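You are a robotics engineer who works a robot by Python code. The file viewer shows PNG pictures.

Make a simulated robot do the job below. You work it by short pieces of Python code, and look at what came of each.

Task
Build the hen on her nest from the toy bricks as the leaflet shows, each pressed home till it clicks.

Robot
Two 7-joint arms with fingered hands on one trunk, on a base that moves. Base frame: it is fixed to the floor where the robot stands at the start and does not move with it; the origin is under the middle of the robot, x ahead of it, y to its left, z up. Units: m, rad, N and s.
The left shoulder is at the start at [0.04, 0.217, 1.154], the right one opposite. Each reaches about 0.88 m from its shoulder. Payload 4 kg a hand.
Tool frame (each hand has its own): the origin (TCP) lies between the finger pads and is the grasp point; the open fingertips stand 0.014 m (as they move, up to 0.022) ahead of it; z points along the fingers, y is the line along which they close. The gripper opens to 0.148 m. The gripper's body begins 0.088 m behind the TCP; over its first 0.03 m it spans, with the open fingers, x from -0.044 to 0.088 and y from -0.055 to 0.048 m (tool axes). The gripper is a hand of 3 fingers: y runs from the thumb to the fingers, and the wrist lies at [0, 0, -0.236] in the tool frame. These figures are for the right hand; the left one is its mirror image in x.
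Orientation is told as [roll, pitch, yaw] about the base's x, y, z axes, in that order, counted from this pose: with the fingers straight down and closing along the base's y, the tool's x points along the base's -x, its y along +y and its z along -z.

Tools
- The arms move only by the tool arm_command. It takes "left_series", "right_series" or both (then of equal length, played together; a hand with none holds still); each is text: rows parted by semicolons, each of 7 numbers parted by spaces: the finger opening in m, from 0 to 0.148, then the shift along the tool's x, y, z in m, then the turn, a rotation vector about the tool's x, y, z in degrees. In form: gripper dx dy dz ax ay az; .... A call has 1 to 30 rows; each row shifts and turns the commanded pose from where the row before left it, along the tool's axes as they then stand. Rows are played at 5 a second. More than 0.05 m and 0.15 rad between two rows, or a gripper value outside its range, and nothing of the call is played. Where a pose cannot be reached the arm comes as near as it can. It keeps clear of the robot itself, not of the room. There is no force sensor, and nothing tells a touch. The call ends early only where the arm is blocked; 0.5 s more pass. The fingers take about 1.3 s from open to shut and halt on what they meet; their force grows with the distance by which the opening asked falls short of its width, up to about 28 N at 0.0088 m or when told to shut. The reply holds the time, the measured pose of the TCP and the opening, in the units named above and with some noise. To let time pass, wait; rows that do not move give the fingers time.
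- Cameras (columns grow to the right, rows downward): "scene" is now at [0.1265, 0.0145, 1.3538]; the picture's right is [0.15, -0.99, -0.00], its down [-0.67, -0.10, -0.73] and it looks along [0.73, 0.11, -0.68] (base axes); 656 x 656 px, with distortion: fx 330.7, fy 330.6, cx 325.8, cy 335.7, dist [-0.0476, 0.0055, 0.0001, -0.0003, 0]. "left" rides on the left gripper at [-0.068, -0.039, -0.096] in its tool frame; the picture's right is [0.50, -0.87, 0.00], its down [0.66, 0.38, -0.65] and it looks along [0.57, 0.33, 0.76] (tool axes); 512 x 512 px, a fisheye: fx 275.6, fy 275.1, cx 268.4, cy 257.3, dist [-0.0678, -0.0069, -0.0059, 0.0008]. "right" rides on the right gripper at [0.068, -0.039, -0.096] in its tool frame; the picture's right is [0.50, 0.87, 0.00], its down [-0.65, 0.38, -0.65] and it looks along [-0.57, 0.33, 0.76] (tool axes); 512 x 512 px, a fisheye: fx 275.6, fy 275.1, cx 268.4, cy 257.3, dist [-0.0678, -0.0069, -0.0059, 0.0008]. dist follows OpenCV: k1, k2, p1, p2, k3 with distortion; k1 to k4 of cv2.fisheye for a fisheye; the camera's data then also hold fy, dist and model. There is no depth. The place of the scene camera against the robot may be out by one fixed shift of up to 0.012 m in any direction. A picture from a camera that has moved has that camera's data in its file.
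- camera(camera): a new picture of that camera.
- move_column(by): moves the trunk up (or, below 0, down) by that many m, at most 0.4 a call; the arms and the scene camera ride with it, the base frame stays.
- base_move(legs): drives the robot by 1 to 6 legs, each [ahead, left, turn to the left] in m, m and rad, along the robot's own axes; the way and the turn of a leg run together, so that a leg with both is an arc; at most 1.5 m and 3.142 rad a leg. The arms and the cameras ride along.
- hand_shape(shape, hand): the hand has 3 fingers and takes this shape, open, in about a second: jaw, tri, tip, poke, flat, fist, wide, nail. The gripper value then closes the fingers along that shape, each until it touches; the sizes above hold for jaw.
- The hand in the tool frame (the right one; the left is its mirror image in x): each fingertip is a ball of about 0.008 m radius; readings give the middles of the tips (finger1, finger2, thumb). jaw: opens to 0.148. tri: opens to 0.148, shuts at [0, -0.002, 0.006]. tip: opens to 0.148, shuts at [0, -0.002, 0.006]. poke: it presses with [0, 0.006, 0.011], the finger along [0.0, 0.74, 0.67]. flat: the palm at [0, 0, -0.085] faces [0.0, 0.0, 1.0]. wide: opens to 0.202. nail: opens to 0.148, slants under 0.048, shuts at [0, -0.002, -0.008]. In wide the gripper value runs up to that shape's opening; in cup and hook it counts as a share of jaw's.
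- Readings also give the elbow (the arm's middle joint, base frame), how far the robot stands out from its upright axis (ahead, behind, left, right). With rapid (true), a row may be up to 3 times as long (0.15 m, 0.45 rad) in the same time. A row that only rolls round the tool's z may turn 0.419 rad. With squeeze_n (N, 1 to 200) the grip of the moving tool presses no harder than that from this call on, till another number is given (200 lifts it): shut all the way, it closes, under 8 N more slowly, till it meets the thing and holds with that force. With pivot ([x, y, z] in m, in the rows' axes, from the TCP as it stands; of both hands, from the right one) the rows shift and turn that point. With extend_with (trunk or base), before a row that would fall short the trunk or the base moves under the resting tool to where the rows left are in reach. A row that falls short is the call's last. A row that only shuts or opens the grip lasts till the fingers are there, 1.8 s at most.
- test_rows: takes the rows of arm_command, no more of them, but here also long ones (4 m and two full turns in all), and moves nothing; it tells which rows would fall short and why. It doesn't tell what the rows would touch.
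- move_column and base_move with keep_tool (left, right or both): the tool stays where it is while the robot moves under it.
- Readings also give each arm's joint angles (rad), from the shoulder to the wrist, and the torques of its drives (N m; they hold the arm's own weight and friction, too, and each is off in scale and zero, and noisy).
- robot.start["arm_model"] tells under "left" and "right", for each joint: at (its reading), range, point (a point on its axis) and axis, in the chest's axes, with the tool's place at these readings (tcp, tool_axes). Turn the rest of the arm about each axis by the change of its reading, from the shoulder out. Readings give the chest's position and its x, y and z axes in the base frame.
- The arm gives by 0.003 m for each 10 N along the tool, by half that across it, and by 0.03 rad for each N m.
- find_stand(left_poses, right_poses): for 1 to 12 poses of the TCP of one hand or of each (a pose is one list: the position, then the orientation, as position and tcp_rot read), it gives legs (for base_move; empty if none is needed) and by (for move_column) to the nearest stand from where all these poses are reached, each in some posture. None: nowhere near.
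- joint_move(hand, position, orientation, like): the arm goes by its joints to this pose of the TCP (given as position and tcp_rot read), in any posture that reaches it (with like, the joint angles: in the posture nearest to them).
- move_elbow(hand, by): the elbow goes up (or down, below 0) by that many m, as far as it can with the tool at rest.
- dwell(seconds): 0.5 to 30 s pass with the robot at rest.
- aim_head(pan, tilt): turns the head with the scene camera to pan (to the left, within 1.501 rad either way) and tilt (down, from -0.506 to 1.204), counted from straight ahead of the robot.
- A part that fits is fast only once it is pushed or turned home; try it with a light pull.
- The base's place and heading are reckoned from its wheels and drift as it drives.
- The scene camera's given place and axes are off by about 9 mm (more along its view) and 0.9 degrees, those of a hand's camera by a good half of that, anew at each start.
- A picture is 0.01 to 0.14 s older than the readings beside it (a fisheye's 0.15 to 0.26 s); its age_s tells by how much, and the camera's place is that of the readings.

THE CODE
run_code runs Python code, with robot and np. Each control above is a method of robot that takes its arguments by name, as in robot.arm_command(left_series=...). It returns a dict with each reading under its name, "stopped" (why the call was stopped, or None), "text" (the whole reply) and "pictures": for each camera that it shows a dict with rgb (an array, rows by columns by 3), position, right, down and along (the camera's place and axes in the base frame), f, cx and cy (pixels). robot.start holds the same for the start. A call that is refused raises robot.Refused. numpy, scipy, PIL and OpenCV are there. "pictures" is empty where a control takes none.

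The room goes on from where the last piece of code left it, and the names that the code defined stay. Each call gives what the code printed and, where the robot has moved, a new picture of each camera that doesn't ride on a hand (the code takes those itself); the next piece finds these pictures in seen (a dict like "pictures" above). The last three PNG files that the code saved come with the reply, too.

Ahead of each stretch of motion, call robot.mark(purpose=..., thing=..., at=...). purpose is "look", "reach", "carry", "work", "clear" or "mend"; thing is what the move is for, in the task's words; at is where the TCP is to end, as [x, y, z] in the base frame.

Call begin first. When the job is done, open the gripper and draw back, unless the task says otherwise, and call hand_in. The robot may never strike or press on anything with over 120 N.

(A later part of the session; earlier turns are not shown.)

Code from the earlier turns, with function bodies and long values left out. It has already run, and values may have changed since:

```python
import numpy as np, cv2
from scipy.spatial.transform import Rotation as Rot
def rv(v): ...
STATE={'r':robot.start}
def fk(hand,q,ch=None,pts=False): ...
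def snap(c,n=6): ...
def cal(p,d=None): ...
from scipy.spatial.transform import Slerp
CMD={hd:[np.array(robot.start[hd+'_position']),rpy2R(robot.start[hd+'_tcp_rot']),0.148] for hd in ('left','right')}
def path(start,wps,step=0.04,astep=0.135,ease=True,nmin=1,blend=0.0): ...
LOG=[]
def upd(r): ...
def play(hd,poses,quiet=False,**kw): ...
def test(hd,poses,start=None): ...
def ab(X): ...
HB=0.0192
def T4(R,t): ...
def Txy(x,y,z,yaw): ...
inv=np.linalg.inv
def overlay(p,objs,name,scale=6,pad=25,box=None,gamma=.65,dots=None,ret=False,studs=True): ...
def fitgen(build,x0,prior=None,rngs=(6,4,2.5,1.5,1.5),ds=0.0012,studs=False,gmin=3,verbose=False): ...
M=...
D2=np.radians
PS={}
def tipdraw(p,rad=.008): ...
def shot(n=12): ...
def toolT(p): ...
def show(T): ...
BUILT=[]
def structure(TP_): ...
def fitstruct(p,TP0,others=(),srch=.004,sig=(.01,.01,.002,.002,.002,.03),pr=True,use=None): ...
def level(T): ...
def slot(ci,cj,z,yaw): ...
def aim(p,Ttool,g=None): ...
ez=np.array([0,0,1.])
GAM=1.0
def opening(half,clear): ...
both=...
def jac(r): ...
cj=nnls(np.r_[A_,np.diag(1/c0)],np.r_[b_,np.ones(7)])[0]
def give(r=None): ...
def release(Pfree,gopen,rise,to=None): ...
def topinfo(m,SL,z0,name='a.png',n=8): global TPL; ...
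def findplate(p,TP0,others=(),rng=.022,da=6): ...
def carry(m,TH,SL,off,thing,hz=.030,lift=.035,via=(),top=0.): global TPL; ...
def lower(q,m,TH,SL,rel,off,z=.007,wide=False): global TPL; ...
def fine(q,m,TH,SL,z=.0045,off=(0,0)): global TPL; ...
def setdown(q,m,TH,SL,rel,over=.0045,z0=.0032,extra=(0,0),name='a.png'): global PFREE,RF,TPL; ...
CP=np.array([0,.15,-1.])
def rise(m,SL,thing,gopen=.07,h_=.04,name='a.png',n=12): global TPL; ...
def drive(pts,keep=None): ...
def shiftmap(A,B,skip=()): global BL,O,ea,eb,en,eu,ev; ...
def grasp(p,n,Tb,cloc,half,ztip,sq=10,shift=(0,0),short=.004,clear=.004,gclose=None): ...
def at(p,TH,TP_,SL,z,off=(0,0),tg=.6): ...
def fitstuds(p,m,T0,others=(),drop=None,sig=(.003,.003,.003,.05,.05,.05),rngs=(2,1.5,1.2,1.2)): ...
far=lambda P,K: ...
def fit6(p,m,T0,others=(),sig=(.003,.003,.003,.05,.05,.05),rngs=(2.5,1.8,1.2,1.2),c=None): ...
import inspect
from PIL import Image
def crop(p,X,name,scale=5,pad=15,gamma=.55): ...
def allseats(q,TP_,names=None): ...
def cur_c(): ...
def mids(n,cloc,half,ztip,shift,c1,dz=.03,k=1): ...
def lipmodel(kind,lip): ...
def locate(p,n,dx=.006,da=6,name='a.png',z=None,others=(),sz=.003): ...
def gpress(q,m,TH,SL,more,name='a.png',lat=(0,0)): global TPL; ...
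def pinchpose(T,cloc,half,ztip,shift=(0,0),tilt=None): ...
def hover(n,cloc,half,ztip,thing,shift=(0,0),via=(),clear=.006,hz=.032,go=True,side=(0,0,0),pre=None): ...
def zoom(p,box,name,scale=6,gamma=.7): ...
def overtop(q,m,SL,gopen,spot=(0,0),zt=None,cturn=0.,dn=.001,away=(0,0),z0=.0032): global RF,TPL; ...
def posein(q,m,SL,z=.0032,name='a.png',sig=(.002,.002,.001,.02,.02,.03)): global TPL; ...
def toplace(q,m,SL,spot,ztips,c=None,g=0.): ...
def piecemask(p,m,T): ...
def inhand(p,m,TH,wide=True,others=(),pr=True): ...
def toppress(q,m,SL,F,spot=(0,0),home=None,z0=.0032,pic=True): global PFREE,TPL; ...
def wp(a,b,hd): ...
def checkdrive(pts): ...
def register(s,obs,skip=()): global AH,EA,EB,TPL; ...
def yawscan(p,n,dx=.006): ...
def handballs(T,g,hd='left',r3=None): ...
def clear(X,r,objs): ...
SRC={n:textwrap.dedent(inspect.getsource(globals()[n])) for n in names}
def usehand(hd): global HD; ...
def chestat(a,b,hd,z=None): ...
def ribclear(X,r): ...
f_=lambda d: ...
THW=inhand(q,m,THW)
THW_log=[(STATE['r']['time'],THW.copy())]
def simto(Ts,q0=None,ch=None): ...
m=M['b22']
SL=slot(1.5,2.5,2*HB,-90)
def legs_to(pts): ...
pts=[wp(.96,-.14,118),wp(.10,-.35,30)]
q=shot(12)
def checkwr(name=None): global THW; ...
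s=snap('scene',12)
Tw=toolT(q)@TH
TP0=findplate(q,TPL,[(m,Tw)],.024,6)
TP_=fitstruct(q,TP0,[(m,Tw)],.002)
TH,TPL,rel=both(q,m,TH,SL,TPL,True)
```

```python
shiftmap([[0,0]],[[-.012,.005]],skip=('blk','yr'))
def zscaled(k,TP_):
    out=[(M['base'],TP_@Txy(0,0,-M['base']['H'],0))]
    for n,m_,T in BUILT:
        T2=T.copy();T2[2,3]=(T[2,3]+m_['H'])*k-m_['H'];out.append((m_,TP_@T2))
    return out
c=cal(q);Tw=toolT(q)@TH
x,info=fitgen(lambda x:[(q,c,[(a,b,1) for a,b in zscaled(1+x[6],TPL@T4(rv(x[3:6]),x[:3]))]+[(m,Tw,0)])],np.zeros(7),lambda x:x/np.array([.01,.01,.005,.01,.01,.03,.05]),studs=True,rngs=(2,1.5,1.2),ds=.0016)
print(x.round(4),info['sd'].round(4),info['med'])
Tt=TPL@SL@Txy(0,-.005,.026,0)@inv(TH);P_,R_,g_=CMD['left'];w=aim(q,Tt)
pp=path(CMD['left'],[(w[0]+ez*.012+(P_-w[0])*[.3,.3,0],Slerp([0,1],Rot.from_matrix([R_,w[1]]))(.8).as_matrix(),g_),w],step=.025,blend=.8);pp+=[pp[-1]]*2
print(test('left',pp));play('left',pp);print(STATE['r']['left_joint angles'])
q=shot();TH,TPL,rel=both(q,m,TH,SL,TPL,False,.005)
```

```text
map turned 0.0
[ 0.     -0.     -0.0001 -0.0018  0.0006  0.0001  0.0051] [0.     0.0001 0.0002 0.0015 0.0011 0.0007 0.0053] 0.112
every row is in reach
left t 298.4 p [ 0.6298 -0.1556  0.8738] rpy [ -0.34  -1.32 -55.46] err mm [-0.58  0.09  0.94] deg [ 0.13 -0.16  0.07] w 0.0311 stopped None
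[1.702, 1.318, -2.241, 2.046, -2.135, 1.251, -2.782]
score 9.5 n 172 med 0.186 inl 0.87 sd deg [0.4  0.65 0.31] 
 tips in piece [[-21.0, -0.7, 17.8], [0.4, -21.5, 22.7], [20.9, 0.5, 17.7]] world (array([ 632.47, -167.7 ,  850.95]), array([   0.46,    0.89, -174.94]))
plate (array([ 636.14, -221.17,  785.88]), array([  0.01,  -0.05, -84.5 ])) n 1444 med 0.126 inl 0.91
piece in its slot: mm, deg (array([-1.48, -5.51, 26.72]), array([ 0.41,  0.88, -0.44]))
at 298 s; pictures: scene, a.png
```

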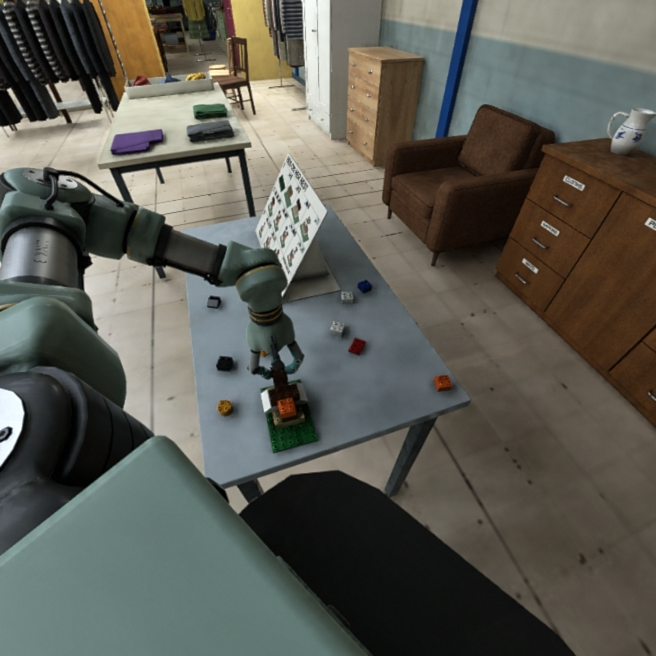

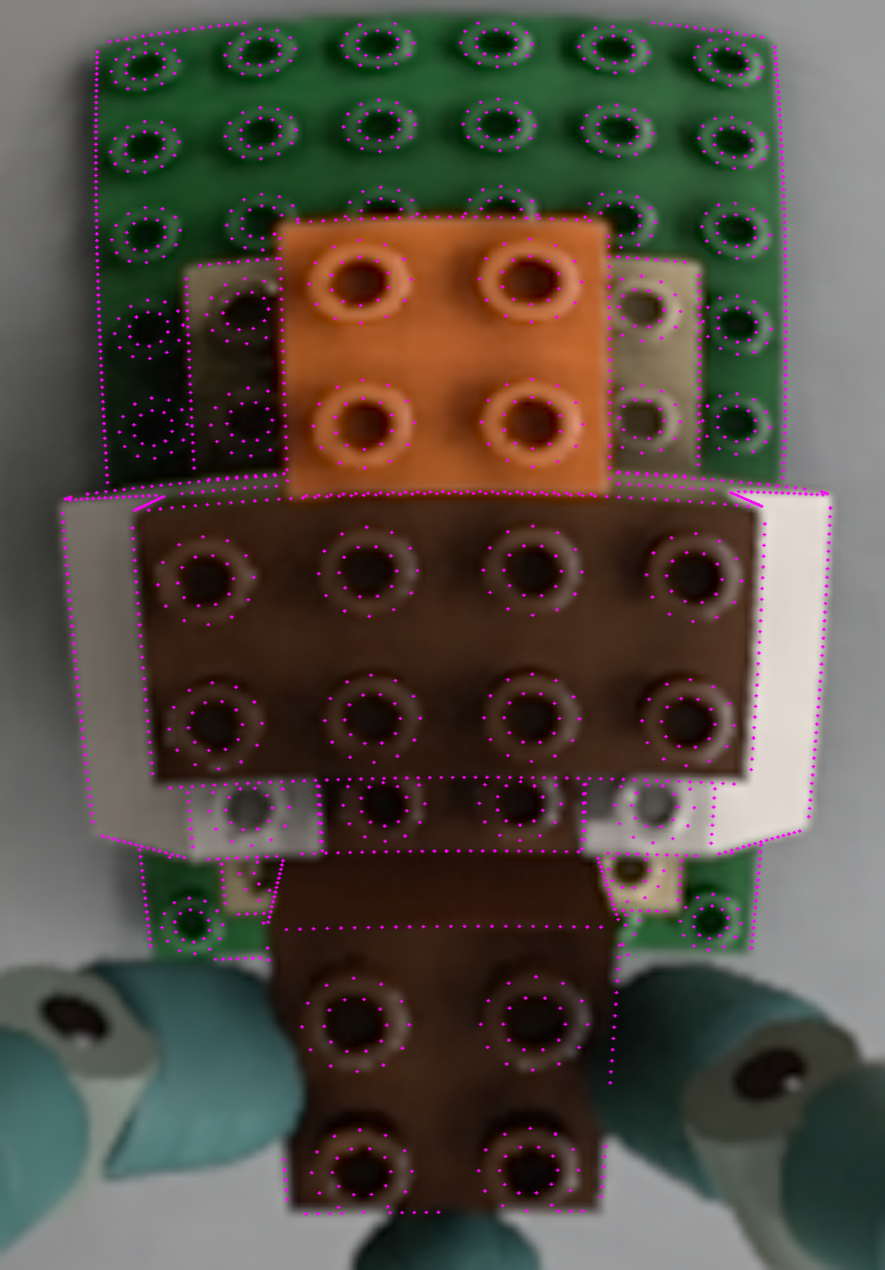

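```python
q,TH,rel=lower(q,m,TH,SL,rel,(0,-.002))
```

```text
left t 299.7 p [ 0.6296 -0.1591  0.8559] rpy [ -0.74  -0.97 -54.95] err mm [0.2  0.39 2.65] deg [-0.05 -0.19  0.13] w 0.0311 stopped None
score 10.5 n 157 med 0.183 inl 0.81 sd deg [0.56 0.7  0.32] 
 tips in piece [[-21.0, -0.8, 17.6], [0.3, -21.8, 21.9], [20.9, 0.2, 17.3]] world (array([ 629.9 , -171.41,  831.69]), array([  -0.84,    0.05, -173.9 ]))
plate (array([ 635.56, -220.66,  784.84]), array([  0.01,  -0.  , -84.61])) n 1276 med 0.126 inl 0.91
piece in its slot: mm, deg (array([ 0.99, -1.56,  8.46]), array([-0.85,  0.04,  0.71]))
at 300 s; pictures: scene, a.png
```

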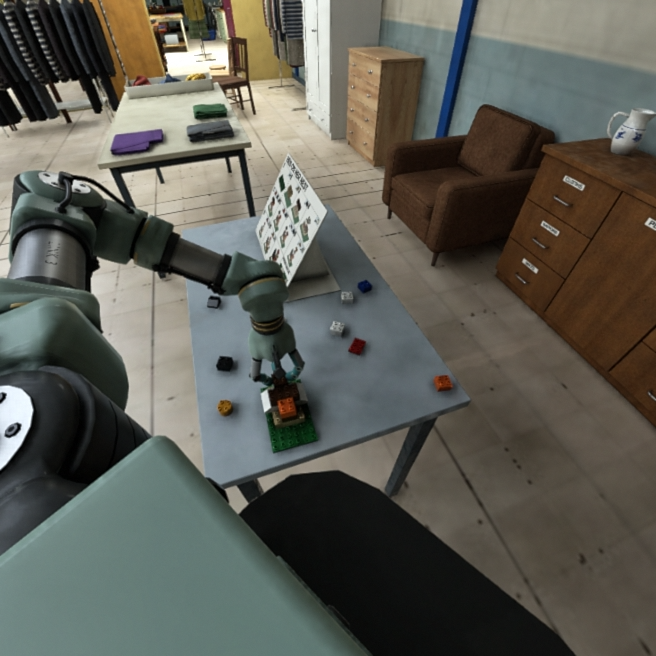

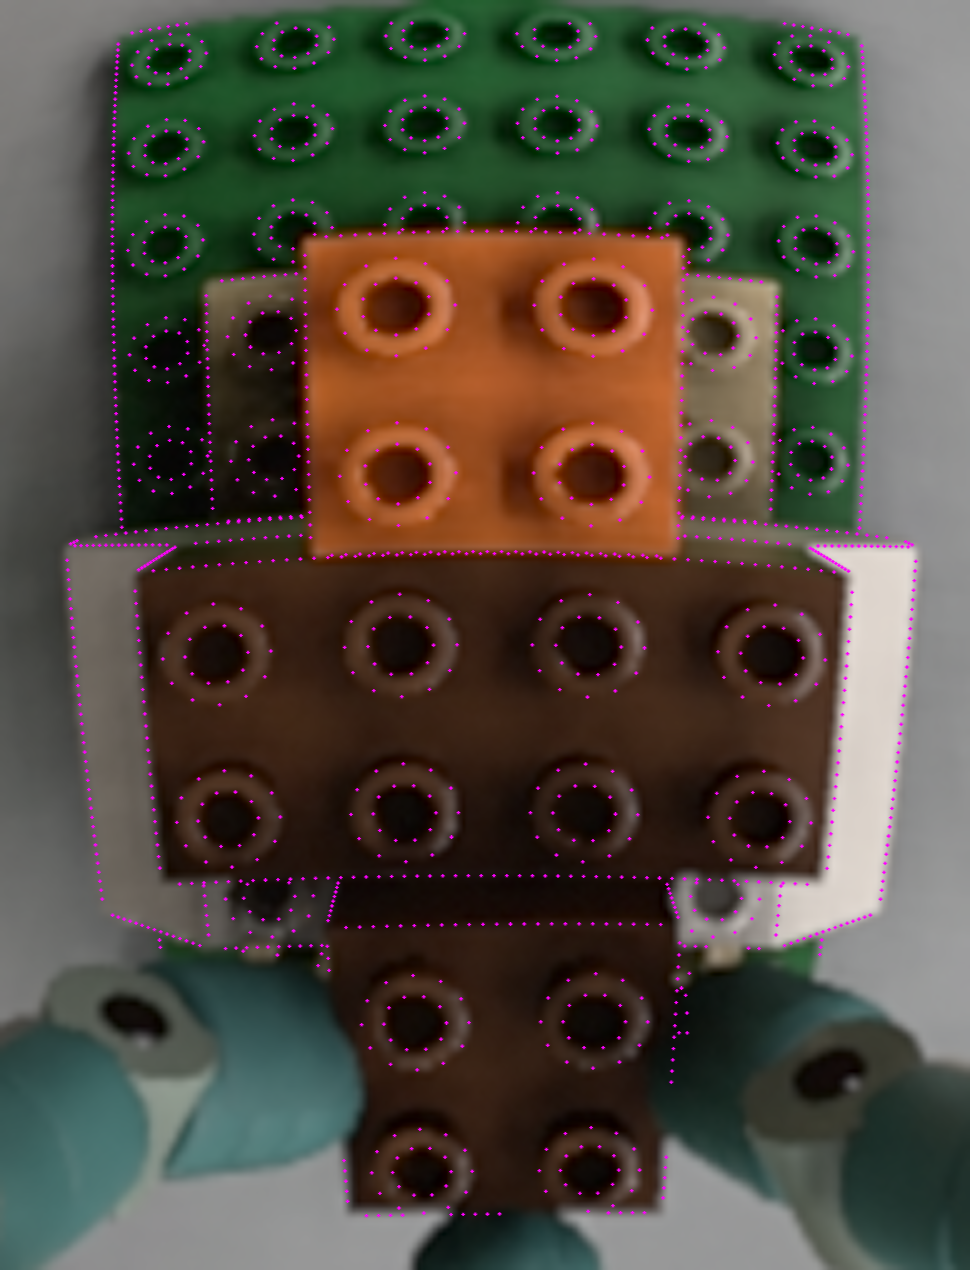

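```python
q,TH,rel=fine(q,m,TH,SL,z=.0052,off=(0,-.0002))
```

```text
left t 300.5 p [ 0.6292 -0.1613  0.8512] rpy [ -1.15  -1.38 -55.81] err mm [-1.46 -0.76  1.31] deg [-0.1  -0.06 -0.02] w 0.0311 stopped None
score 10.0 n 139 med 0.155 inl 0.89 sd deg [0.62 0.69 0.33] 
 tips in piece [[-21.0, -0.8, 17.5], [0.3, -21.7, 22.4], [20.9, 0.4, 17.5]] world (array([ 631.43, -171.94,  828.61]), array([   0.68,    0.21, -174.98]))
plate (array([ 635.69, -220.09,  786.83]), array([ -0.05,  -0.17, -84.88])) n 1213 med 0.156 inl 0.9
piece in its slot: mm, deg (array([-0.01, -0.21,  3.52]), array([ 0.51,  0.25, -0.1 ]))
at 301 s; pictures: scene, a.png
```

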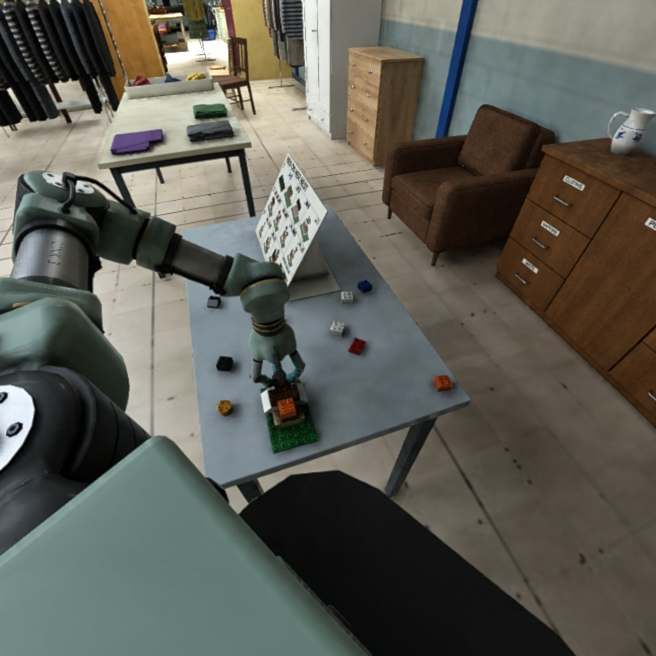

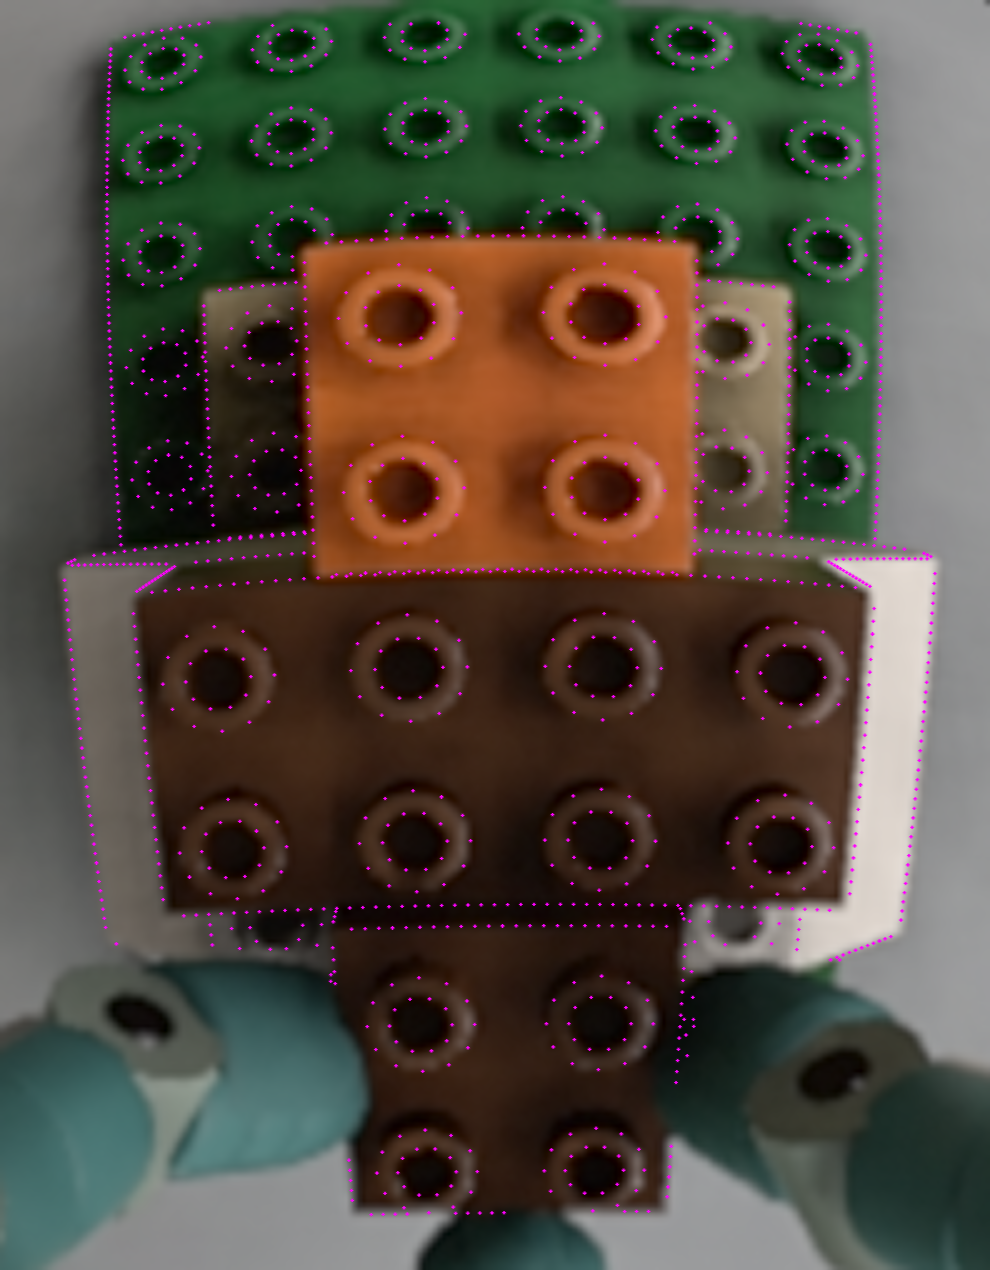

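```python
robot.mark(purpose='work',thing='brown 2x2 brick',at=list(map(float,(TPL@SL@inv(TH))[:3,3])))
print(CP, ab(CP[:2])-ab(np.zeros(2)))
def give_dir():
    "lateral drift of the tool under a vertical load, from the arm's present posture"
    p,R,PP,AX=fk(HD,STATE['r'][HD+'_joint angles'],None,True);return p,np.cross(AX,p-PP)
```

```text
[ 0.    0.15 -1.  ] [[0.0213 0.1485]]
at 301 s; pictures: none, as the robot has not moved
```

```python
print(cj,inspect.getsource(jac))
g_now=give();print(g_now, -g_now[:3]/g_now[2])
for r_ in LOG:
    if 'left_joint angles' in r_ and r_.get('time') in (138.1,163.1,184.5,214.8,237.7): g0=give(r_);print(r_['time'],(g0[:3]*1000).round(3),(-g0[:3]/g0[2]).round(2))
```

```text
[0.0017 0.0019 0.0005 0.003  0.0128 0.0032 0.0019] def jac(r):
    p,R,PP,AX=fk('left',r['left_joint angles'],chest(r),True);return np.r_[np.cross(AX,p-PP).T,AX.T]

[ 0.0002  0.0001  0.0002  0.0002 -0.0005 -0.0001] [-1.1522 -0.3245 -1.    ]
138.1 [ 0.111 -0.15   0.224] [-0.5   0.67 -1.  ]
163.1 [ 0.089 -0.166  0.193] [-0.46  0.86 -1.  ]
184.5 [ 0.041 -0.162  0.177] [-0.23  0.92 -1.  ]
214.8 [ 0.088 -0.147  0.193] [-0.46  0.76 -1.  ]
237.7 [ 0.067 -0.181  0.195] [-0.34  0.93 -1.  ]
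at 301 s; pictures: none, as the robot has not moved
```

```python
def setCP(hd='left'):
    global CP
    p,R,PP,AX=fk(hd,STATE['r'][hd+'_joint angles'],None,True);d=p-PP[1];a=np.arctan2(d[1],d[0])+(1 if hd=='left' else -1)*D2(107);CP=np.array([.17*np.cos(a),.17*np.sin(a),-1.]);print('CP',CP.round(2))
setCP()
q,TH,rel=setdown(q,m,TH,SL,rel,over=.0105)
```

```text
CP [-0.17  0.01 -1.  ]
left t 301.9 p [ 0.6299 -0.1607  0.8433] rpy [ -1.15  -1.43 -55.69] err mm [ 1.02 -0.05  4.23] deg [-0.15 -0.09  0.09] w 0.0321 stopped None
F [ 0.9 -0.1  9.3] [[-0.0204, 0.0121, 0.0051], [0.0094, 0.0063, 0.0016], [0.0004, -0.0253, 0.0064]]
score 11.4 n 114 med 0.187 inl 0.84 sd deg [0.62 0.71 0.33] 
 tips in piece [[-21.3, 0.6, 14.5], [-1.9, -22.8, 17.5], [21.5, 0.6, 14.7]] world (array([ 630.88, -171.53,  822.71]), array([  -0.99,    1.72, -174.8 ]))
plate (array([ 635.53, -220.08,  783.46]), array([ -0.06,  -0.02, -84.34])) n 1160 med 0.144 inl 0.91
piece in its slot: mm, deg (array([-0.12, -0.76,  0.87]), array([-1.01,  1.78, -0.46]))
at 302 s; pictures: scene, a.png
```

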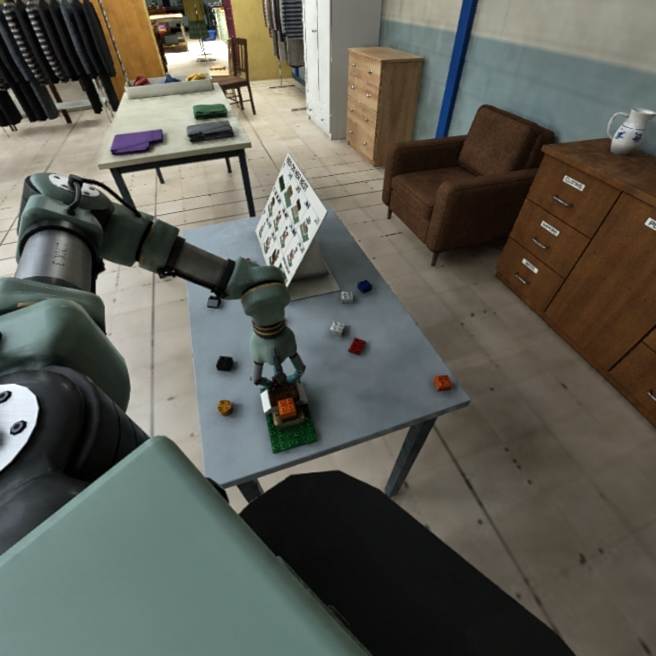

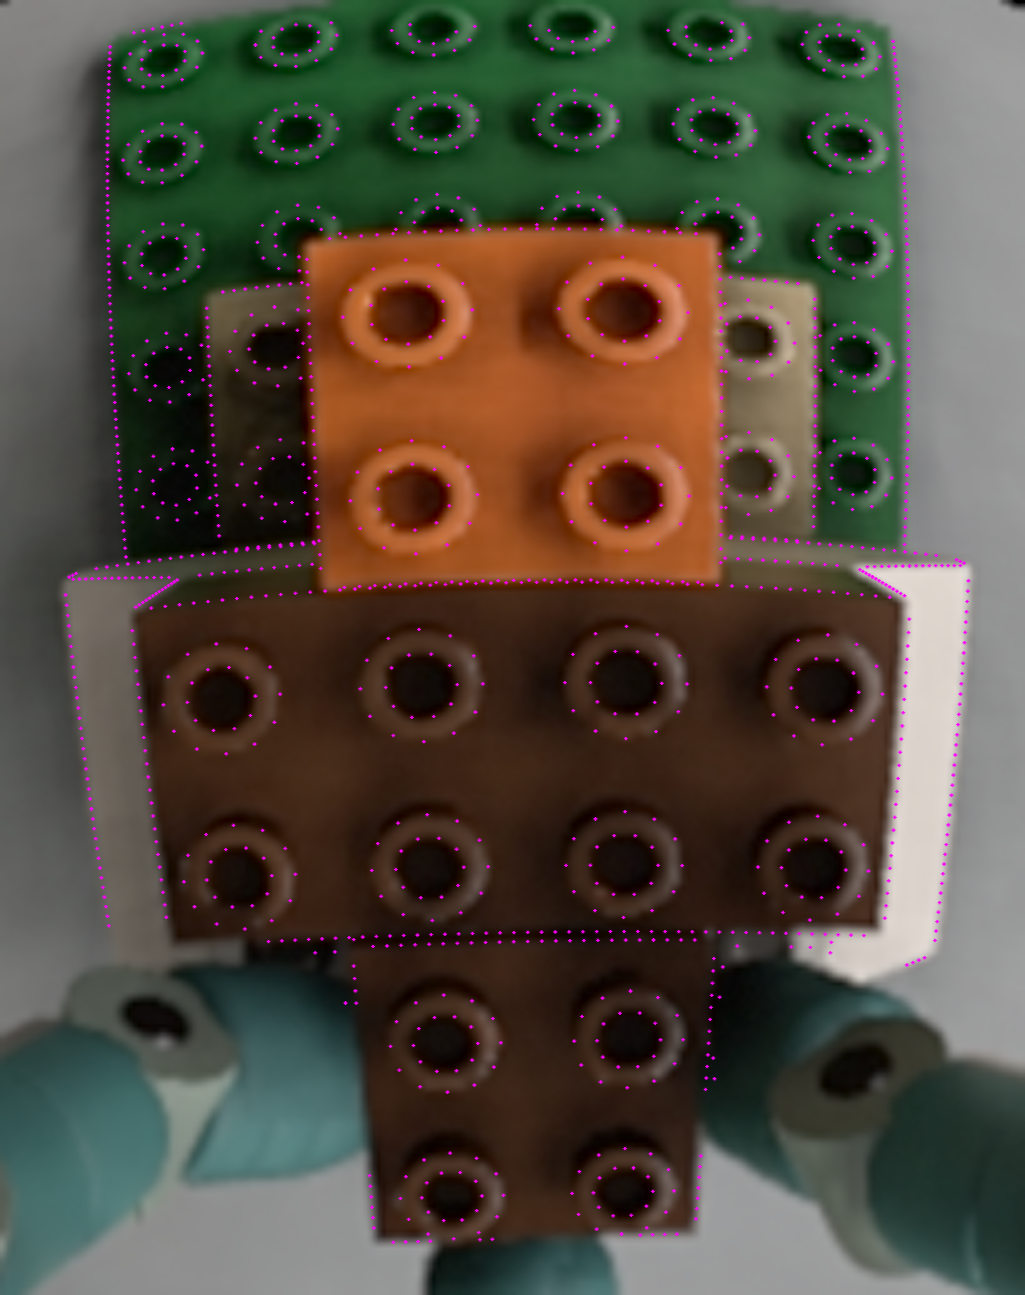

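```python
q=overtop(q,m,SL,opening(.016,.001),(0,.001),dn=.0055,away=(0,-.001),z0=0.0005,zt=m['H']+.0041+.0093+.006+.0055)
q=toppress(q,m,SL,27,(0,.001),z0=0.0005)
q,rel=rise(m,SL,'brown 2x2 brick',opening(.016,.006))
```

```text
left t 305.7 p [ 0.6307 -0.1749  0.8719] rpy [  0.11  -0.06 -54.32] err mm [-0.6  -1.14  1.69] deg [ 0.02 -0.13  0.02] w 0.0002 stopped None
plate (array([ 635.92, -221.55,  785.97]), array([ -0.03,  -0.02, -84.29])) n 1370 med 0.126 inl 0.91
tips in slot [[-6.9, 3.3, 41.6], [-1.8, -5.6, 42.5], [3.8, 3.8, 42.7]]
left t 307.4 p [ 0.6287 -0.1767  0.8628] rpy [  0.17   0.11 -54.26] err mm [ 0.84 -2.38 12.59] deg [ 0.19 -0.07  0.08] w 0.0002 stopped None
plate (array([ 636.57, -221.59,  785.69]), array([ -0.04,  -0.04, -84.47])) n 1375 med 0.146 inl 0.9
F [-10.1   0.9  35. ] tips in slot [[-4.0, 4.6, 31.2], [-0.2, -5.5, 31.6], [6.2, 4.7, 32.7]]
left t 309.3 p [ 0.6288 -0.1762  0.9047] rpy [  0.11   0.06 -54.43] err mm [-0.93 -1.78  3.46] deg [ 0.11 -0.06 -0.09] w 0.054 stopped None
plate (array([ 635.67, -223.31,  786.37]), array([ -0.01,  -0.02, -84.4 ])) n 1449 med 0.115 inl 0.91
score 9.5 n 171 inl 0.92 in slot: mm, deg (array([-0.12, -0.03, -2.  ]), array([ 2.59, -0.08,  0.14])) bottom z -2.7..-1.3
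at 309 s; pictures: scene, a.png
```

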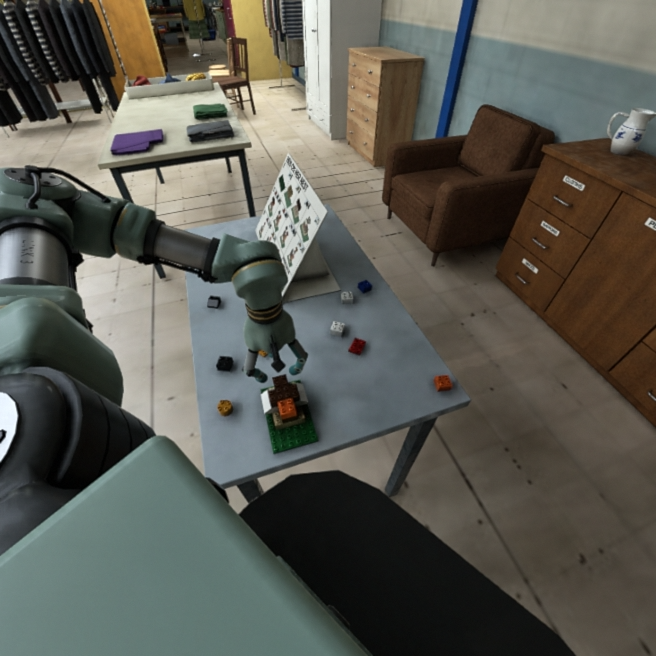

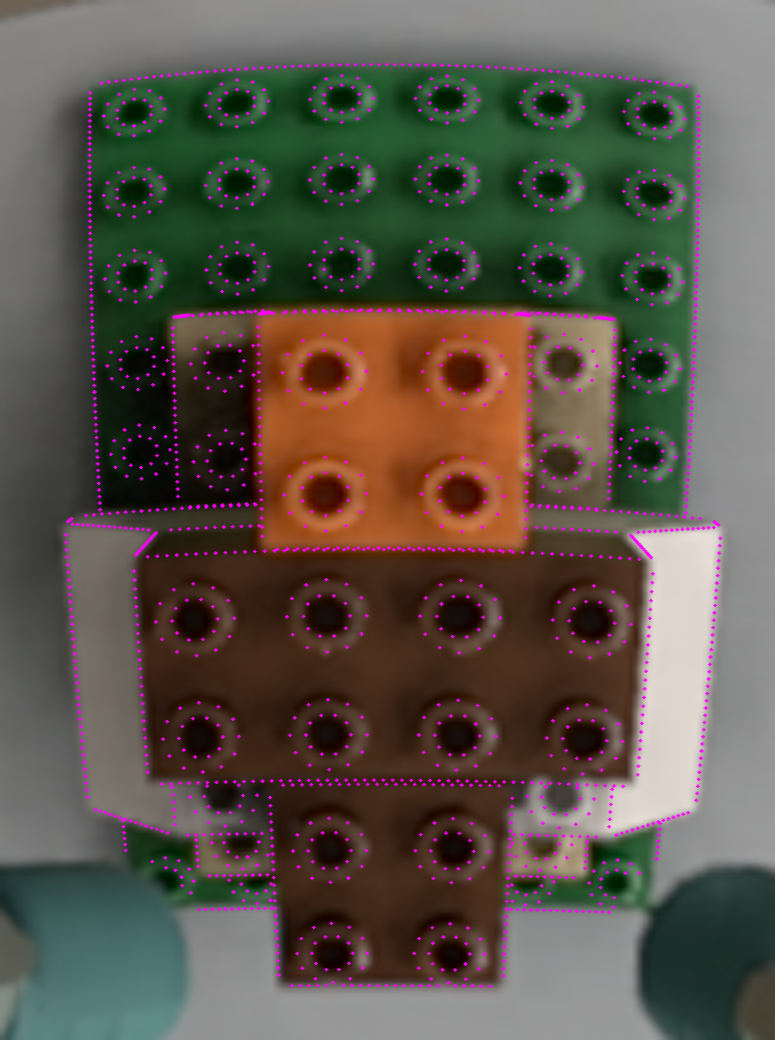

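```python
BUILT.append(('br22',m,SL))
allseats(q,TPL)
```

```text
tanA (array([ 0.07, -0.04, -0.16]), array([ 0.01, -0.42,  0.  ])) 0.11
tanB - OpenCV(4.12.0) /io/opencv/modules/imgproc/src/imgwarp.cpp:1703: error: (-215:Assertion failed) !_map1.empty() in function 'remap'

tanC (array([0.21, 0.1 , 0.98]), array([ 0.53, -0.81, -0.06])) 0.17
brA - OpenCV(4.12.0) /io/opencv/modules/imgproc/src/imgwarp.cpp:1703: error: (-215:Assertion failed) !_map1.empty() in function 'remap'

brB - OpenCV(4.12.0) /io/opencv/modules/imgproc/src/imgwarp.cpp:1703: error: (-215:Assertion failed) !_map1.empty() in function 'remap'

wingF (array([0.06, 0.03, 0.36]), array([0.03, 0.09, 0.04])) 0.12
wingN (array([ 0.03,  0.01, -0.08]), array([ 0.03, -0.03,  0.06])) 0.13
br24 (array([ 0.42,  0.24, -1.42]), array([-0.37, -1.16, -0.  ])) 0.23
or1 (array([-0.29, -0.2 ,  0.89]), array([-0.47,  0.42,  0.08])) 0.2
br22 (array([-0.25,  0.36, -1.29]), array([ 2.66,  0.6 , -0.01])) 0.21
at 309 s; pictures: none, as the robot has not moved
```

```python
G0=GAM;print(GAM)
q=shot(24)
for GAM in (G0,1.5,2.2,3.):
    TP_=fitstruct(q,TPL,[],0);S_=structure(TP_);print('GAM',GAM)
    for i,(n,m_,T) in enumerate(BUILT):
        if n in('br24','or1','br22','wingF','wingN'):
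            Tf,x,info=fit6(q,m_,TP_@T,[o for j,o in enumerate(S_) if j!=i+1],rngs=(1.8,1.2,1.2));print('  ',n,show(inv(TP_@T)@Tf),info['med'])
GAM=G0
```

```text
1.0
plate (array([ 635.68, -223.35,  786.43]), array([ -0.  ,  -0.02, -84.41])) n 1670 med 0.124 inl 0.89
GAM 1.0
   wingF (array([0.07, 0.1 , 0.21]), array([0.24, 0.58, 0.27])) 0.091
   wingN (array([-0.  ,  0.11,  0.15]), array([0.16, 0.02, 0.12])) 0.06
   br24 (array([ 0.55,  0.44, -1.31]), array([ 0.01, -1.51, -0.14])) 0.132
   or1 (array([-0.18, -0.4 ,  0.27]), array([-1.06,  0.45,  0.09])) 0.097
   br22 (array([-0.54,  0.31, -1.31]), array([ 2.31,  1.6 , -0.41])) 0.09
plate (array([ 635.72, -223.32,  786.24]), array([  0.  ,  -0.02, -84.44])) n 1657 med 0.133 inl 0.92
GAM 1.5
   wingF (array([ 0.24,  0.59, -0.88]), array([0.29, 0.62, 0.26])) 0.098
   wingN (array([ 0.19, -0.19, -0.71]), array([0.28, 0.07, 0.22])) 0.096
   br24 (array([ 0.46,  0.28, -0.47]), array([ 0.06, -1.41, -0.12])) 0.131
   or1 (array([-0.08, -0.38, -0.22]), array([-1.19,  0.33,  0.04])) 0.093
   br22 (array([-0.55,  0.11, -0.23]), array([ 1.01,  1.72, -0.43])) 0.088
plate (array([ 635.73, -223.26,  786.2 ]), array([ -0.01,  -0.03, -84.45])) n 1649 med 0.152 inl 0.88
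GAM 2.2
   wingF (array([ 0.36,  0.91, -1.76]), array([0.62, 0.45, 0.33])) 0.118
   wingN (array([ 0.2 , -0.23, -1.12]), array([0.39, 0.23, 0.24])) 0.1
   br24 (array([0.47, 0.03, 0.2 ]), array([-0.06, -1.47, -0.1 ])) 0.155
   or1 (array([ 0.04, -0.55, -1.53]), array([-1.65,  0.14,  0.18])) 0.115
   br22 (array([-0.48,  0.24,  0.24]), array([ 0.7 ,  1.52, -0.25])) 0.077
plate (array([ 635.7 , -223.2 ,  786.19]), array([ -0.01,  -0.04, -84.46])) n 1628 med 0.183 inl 0.83
GAM 3.0
   wingF (array([ 0.43,  1.01, -2.31]), array([0.6 , 0.33, 0.34])) 0.119
   wingN (array([ 0.2 , -0.27, -1.49]), array([0.54, 0.26, 0.27])) 0.094
   br24 (array([ 0.45, -0.2 ,  0.69]), array([-0.32, -1.28, -0.03])) 0.157
   or1 (array([ 0.31, -0.69, -2.61]), array([-2.  , -0.24,  0.37])) 0.179
   br22 (array([-0.4 ,  0.52,  0.83]), array([ 0.59,  1.23, -0.15])) 0.087
at 309 s; pictures: none, as the robot has not moved
```

```python
GAM=1.3
PS['or2'][:2]+=[.006,0]
p=hover('or2',180,.016,.017,'second orange 2x2 brick')
Tb=locate(p,'or2',.016,8)
```

```text
16 every row is in reach leaflet 0.264 (np.float64(0.294), array([ 1.36,  0.32, -1.82,  1.05, -2.  ,  1.42, -1.42]), np.float64(0.0))
left t 312.7 p [ 0.9825 -0.2141  0.8361] rpy [ 0.17 -0.17 26.41] err mm [-1.69 -0.04  1.1 ] deg [ 0.23 -0.08  0.08] w 0.054 stopped None
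[1.36, 0.349, -1.799, 1.115, -2.04, 1.435, -1.382]
or2 score 11.0 moved [ 4.2 -3. ] (array([1002.25, -217.91,  776.23]), array([ 0.  ,  0.  , -4.68])) 234 0.94
at 313 s; pictures: scene, a.png
```

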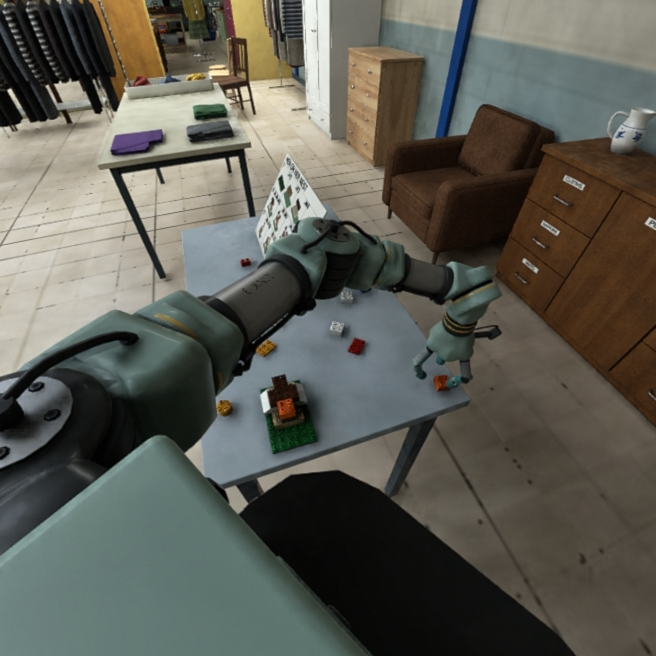

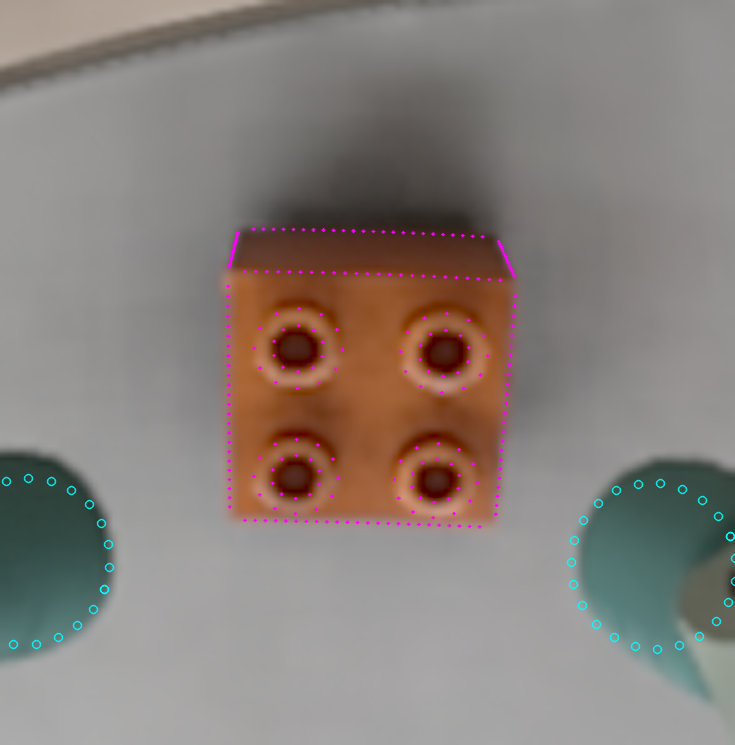

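```python
m=M['b22']
SRC['grasp']=SRC['grasp'].replace("play('left',pp+[(P_,R,gc)]*2,squeeze_n=sq)","play('left',pp+[(P_,R,gc)]*3,squeeze_n=sq)");usehand('left')
TH=grasp(p,'or2',Tb,180,.016,.017,9,gclose=.025)
```

```text
or2 score 9.9 moved [-0.6  0.2] (array([1001.64, -217.73,  777.54]), array([ 0.  ,  0.  , -4.44])) 207 0.95
 tips before closing [[5.3, 27.3, 14.1], [-42.8, 0.2, 14.3], [4.7, -27.8, 14.2]]
 rest mm [-2.9  0.8  3. ]
left t 316.7 p [ 0.9864 -0.2167  0.8024] rpy [ 0.17  0.   25.27] err mm [-0.25 -0.16  0.69] deg [ 0.27 -0.07  0.06] w 0.0299 stopped None
[[-0.018, 0.0148, 0.0055], [0.0086, 0.0048, 0.0013], [-0.0002, -0.0229, 0.0052]]
score 10.3 n 208 med 0.207 inl 0.92 sd deg [0.43 0.31 0.26] 
 tips in piece [[-0.4, 20.5, 17.5], [-21.0, 0.8, 20.7], [-1.7, -21.1, 17.7]] world (array([ 996.53, -216.08,  779.86]), array([0.15, 2.95, 1.86]))
at 317 s; pictures: scene, b.png
```

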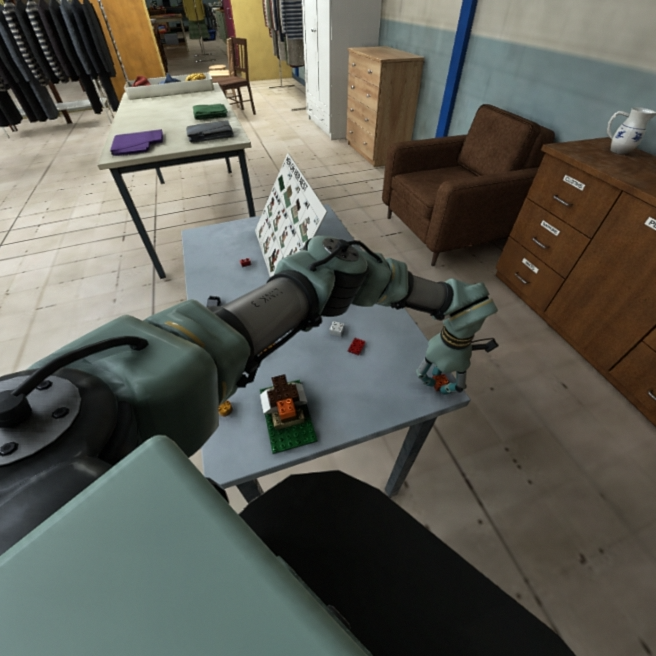

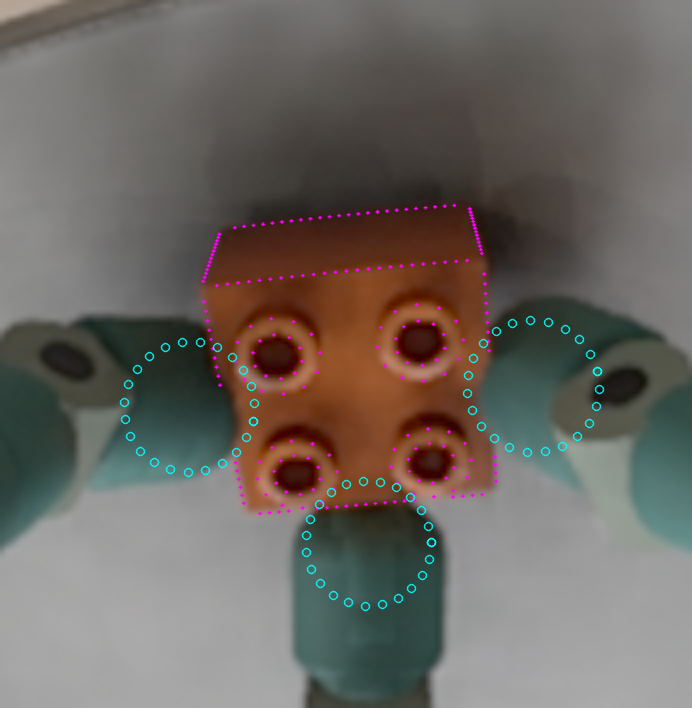

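```python
SL=slot(5.5,2.5,3*HB,90)
q,TH,rel=carry(m,TH,SL,(0,0),'second orange 2x2 brick',hz=.022,lift=.05,top=.005)
```

```text
15 every row is in reach leaflet 0.323 (np.float64(0.305), array([ 1.43,  1.33, -1.96,  2.35, -2.4 ,  1.46, -0.94]), np.float64(0.0))
left t 319.9 p [ 0.624  -0.2398  0.8864] rpy [ 0.17 -0.11 35.52] err mm [-1.43  0.59 -1.57] deg [ 0.21  0.01 -0.07] w 0.0293 stopped None
[1.421, 1.337, -1.95, 2.361, -2.412, 1.47, -0.937] [[-0.0208, 0.0119, 0.0054], [0.0086, 0.0048, 0.0013], [-0.0002, -0.0235, 0.0057]]
score 10.1 n 201 med 0.229 inl 0.85 sd deg [0.46 0.33 0.29] 
 tips in piece [[-1.2, 20.3, 18.4], [-23.3, -0.4, 21.9], [-1.7, -20.7, 17.4]] world (array([ 636.93, -237.79,  863.29]), array([-0.97,  0.84,  6.04]))
plate (array([ 633.5 , -222.8 ,  785.16]), array([  0.05,  -0.  , -84.3 ])) n 1200 med 0.125 inl 0.92
piece in its slot: mm, deg (array([ 2.  ,  0.74, 20.53]), array([-0.96,  0.89,  0.35]))
at 320 s; pictures: scene, a.png
```

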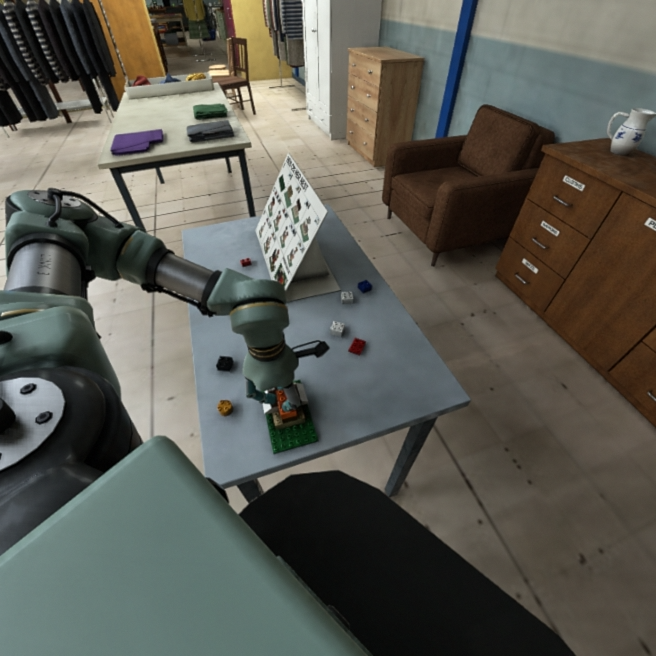

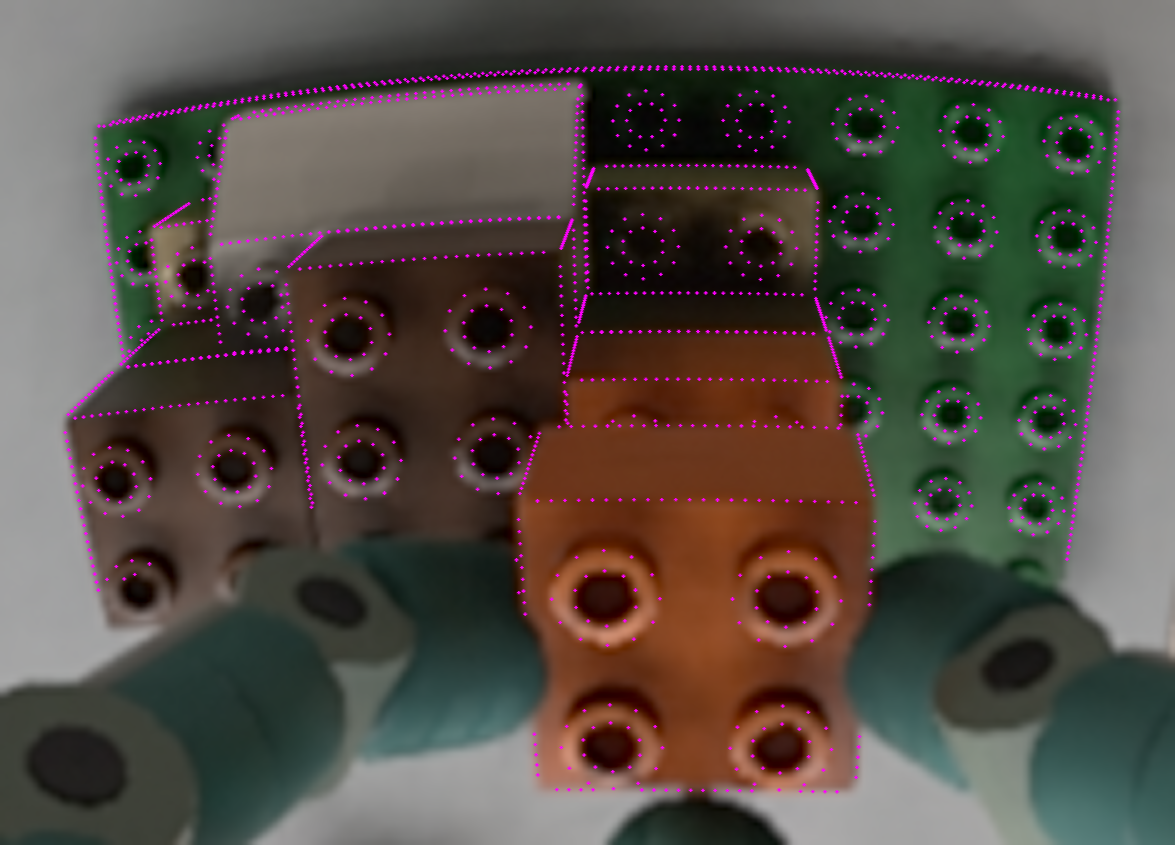

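```python
q,TH,rel=lower(q,m,TH,SL,rel,(0,0),z=.0062)
```

```text
left t 321.5 p [ 0.6231 -0.2418  0.8727] rpy [ 0.11 -0.63 35.41] err mm [-0.3  -0.3  -0.82] deg [-0.17 -0.01  0.16] w 0.0293 stopped None
score 11.7 n 202 med 0.164 inl 0.86 sd deg [0.55 0.41 0.32] 
 tips in piece [[-1.2, 20.2, 18.3], [-23.3, -0.5, 21.9], [-1.6, -20.7, 17.6]] world (array([ 637.32, -241.34,  850.14]), array([-0.12,  0.29,  5.85]))
plate (array([ 637.29, -223.74,  786.35]), array([  0.05,   0.  , -84.25])) n 1193 med 0.139 inl 0.9
piece in its slot: mm, deg (array([-1.68, -1.51,  6.19]), array([-0.12,  0.35,  0.1 ]))
at 322 s; pictures: scene, a.png
```

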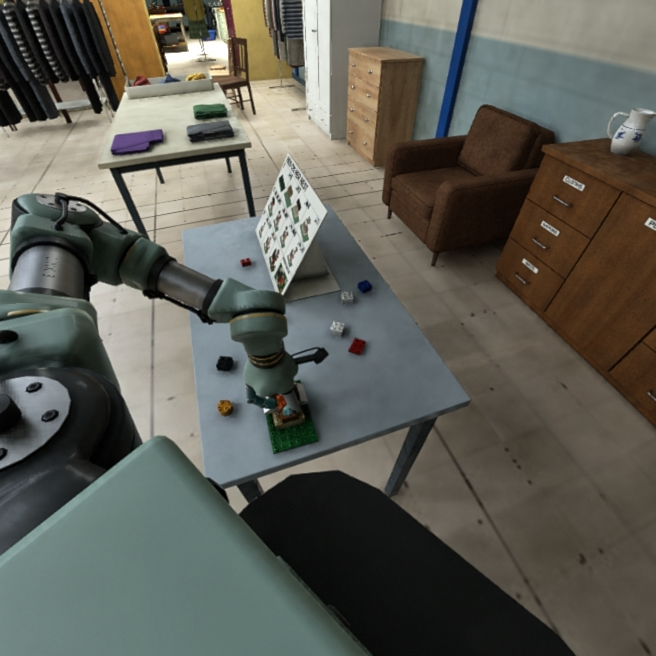

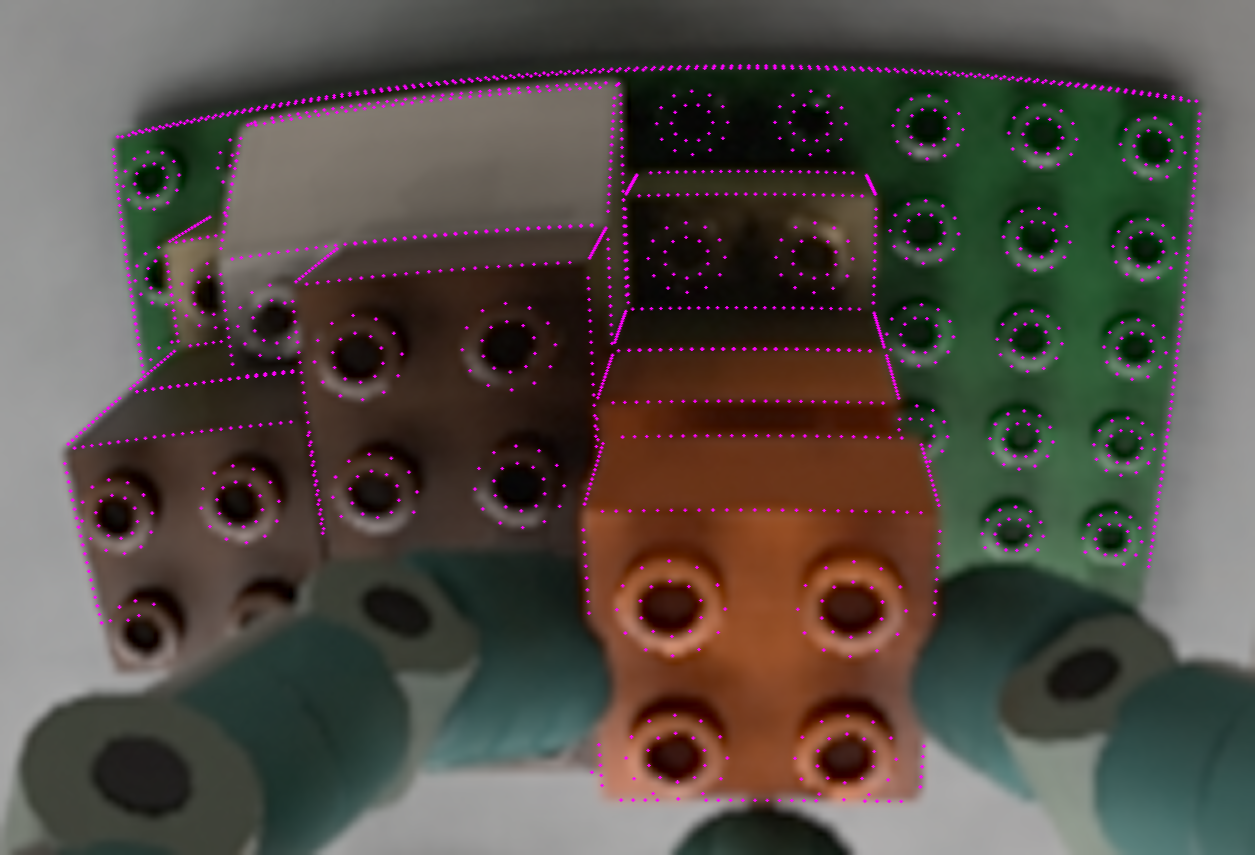

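```python
SRC['carry']=SRC['carry'].replace("pp+=[pp[-1]]*2","pp+=[pp[-1]]*3");usehand('left')
q,TH,rel=fine(q,m,TH,SL,z=.005)
```

```text
left t 322.3 p [ 0.6242 -0.2401  0.8709] rpy [ 0.4  -0.86 35.47] err mm [-0.7  -0.27 -1.39] deg [0.11 0.14 0.33] w 0.0293 stopped None
score 11.7 n 205 med 0.239 inl 0.89 sd deg [0.47 0.32 0.3 ] 
 tips in piece [[-2.2, 21.7, 18.0], [-23.3, -0.5, 21.8], [-1.6, -20.7, 17.4]] world (array([ 637.76, -239.1 ,  849.16]), array([-0.23,  0.69,  6.02]))
plate (array([ 635.14, -223.55,  785.49]), array([  0.03,  -0.  , -84.27])) n 1166 med 0.153 inl 0.92
piece in its slot: mm, deg (array([1.09, 0.26, 6.07]), array([-0.22,  0.73,  0.29]))
at 322 s; pictures: scene, a.png
```

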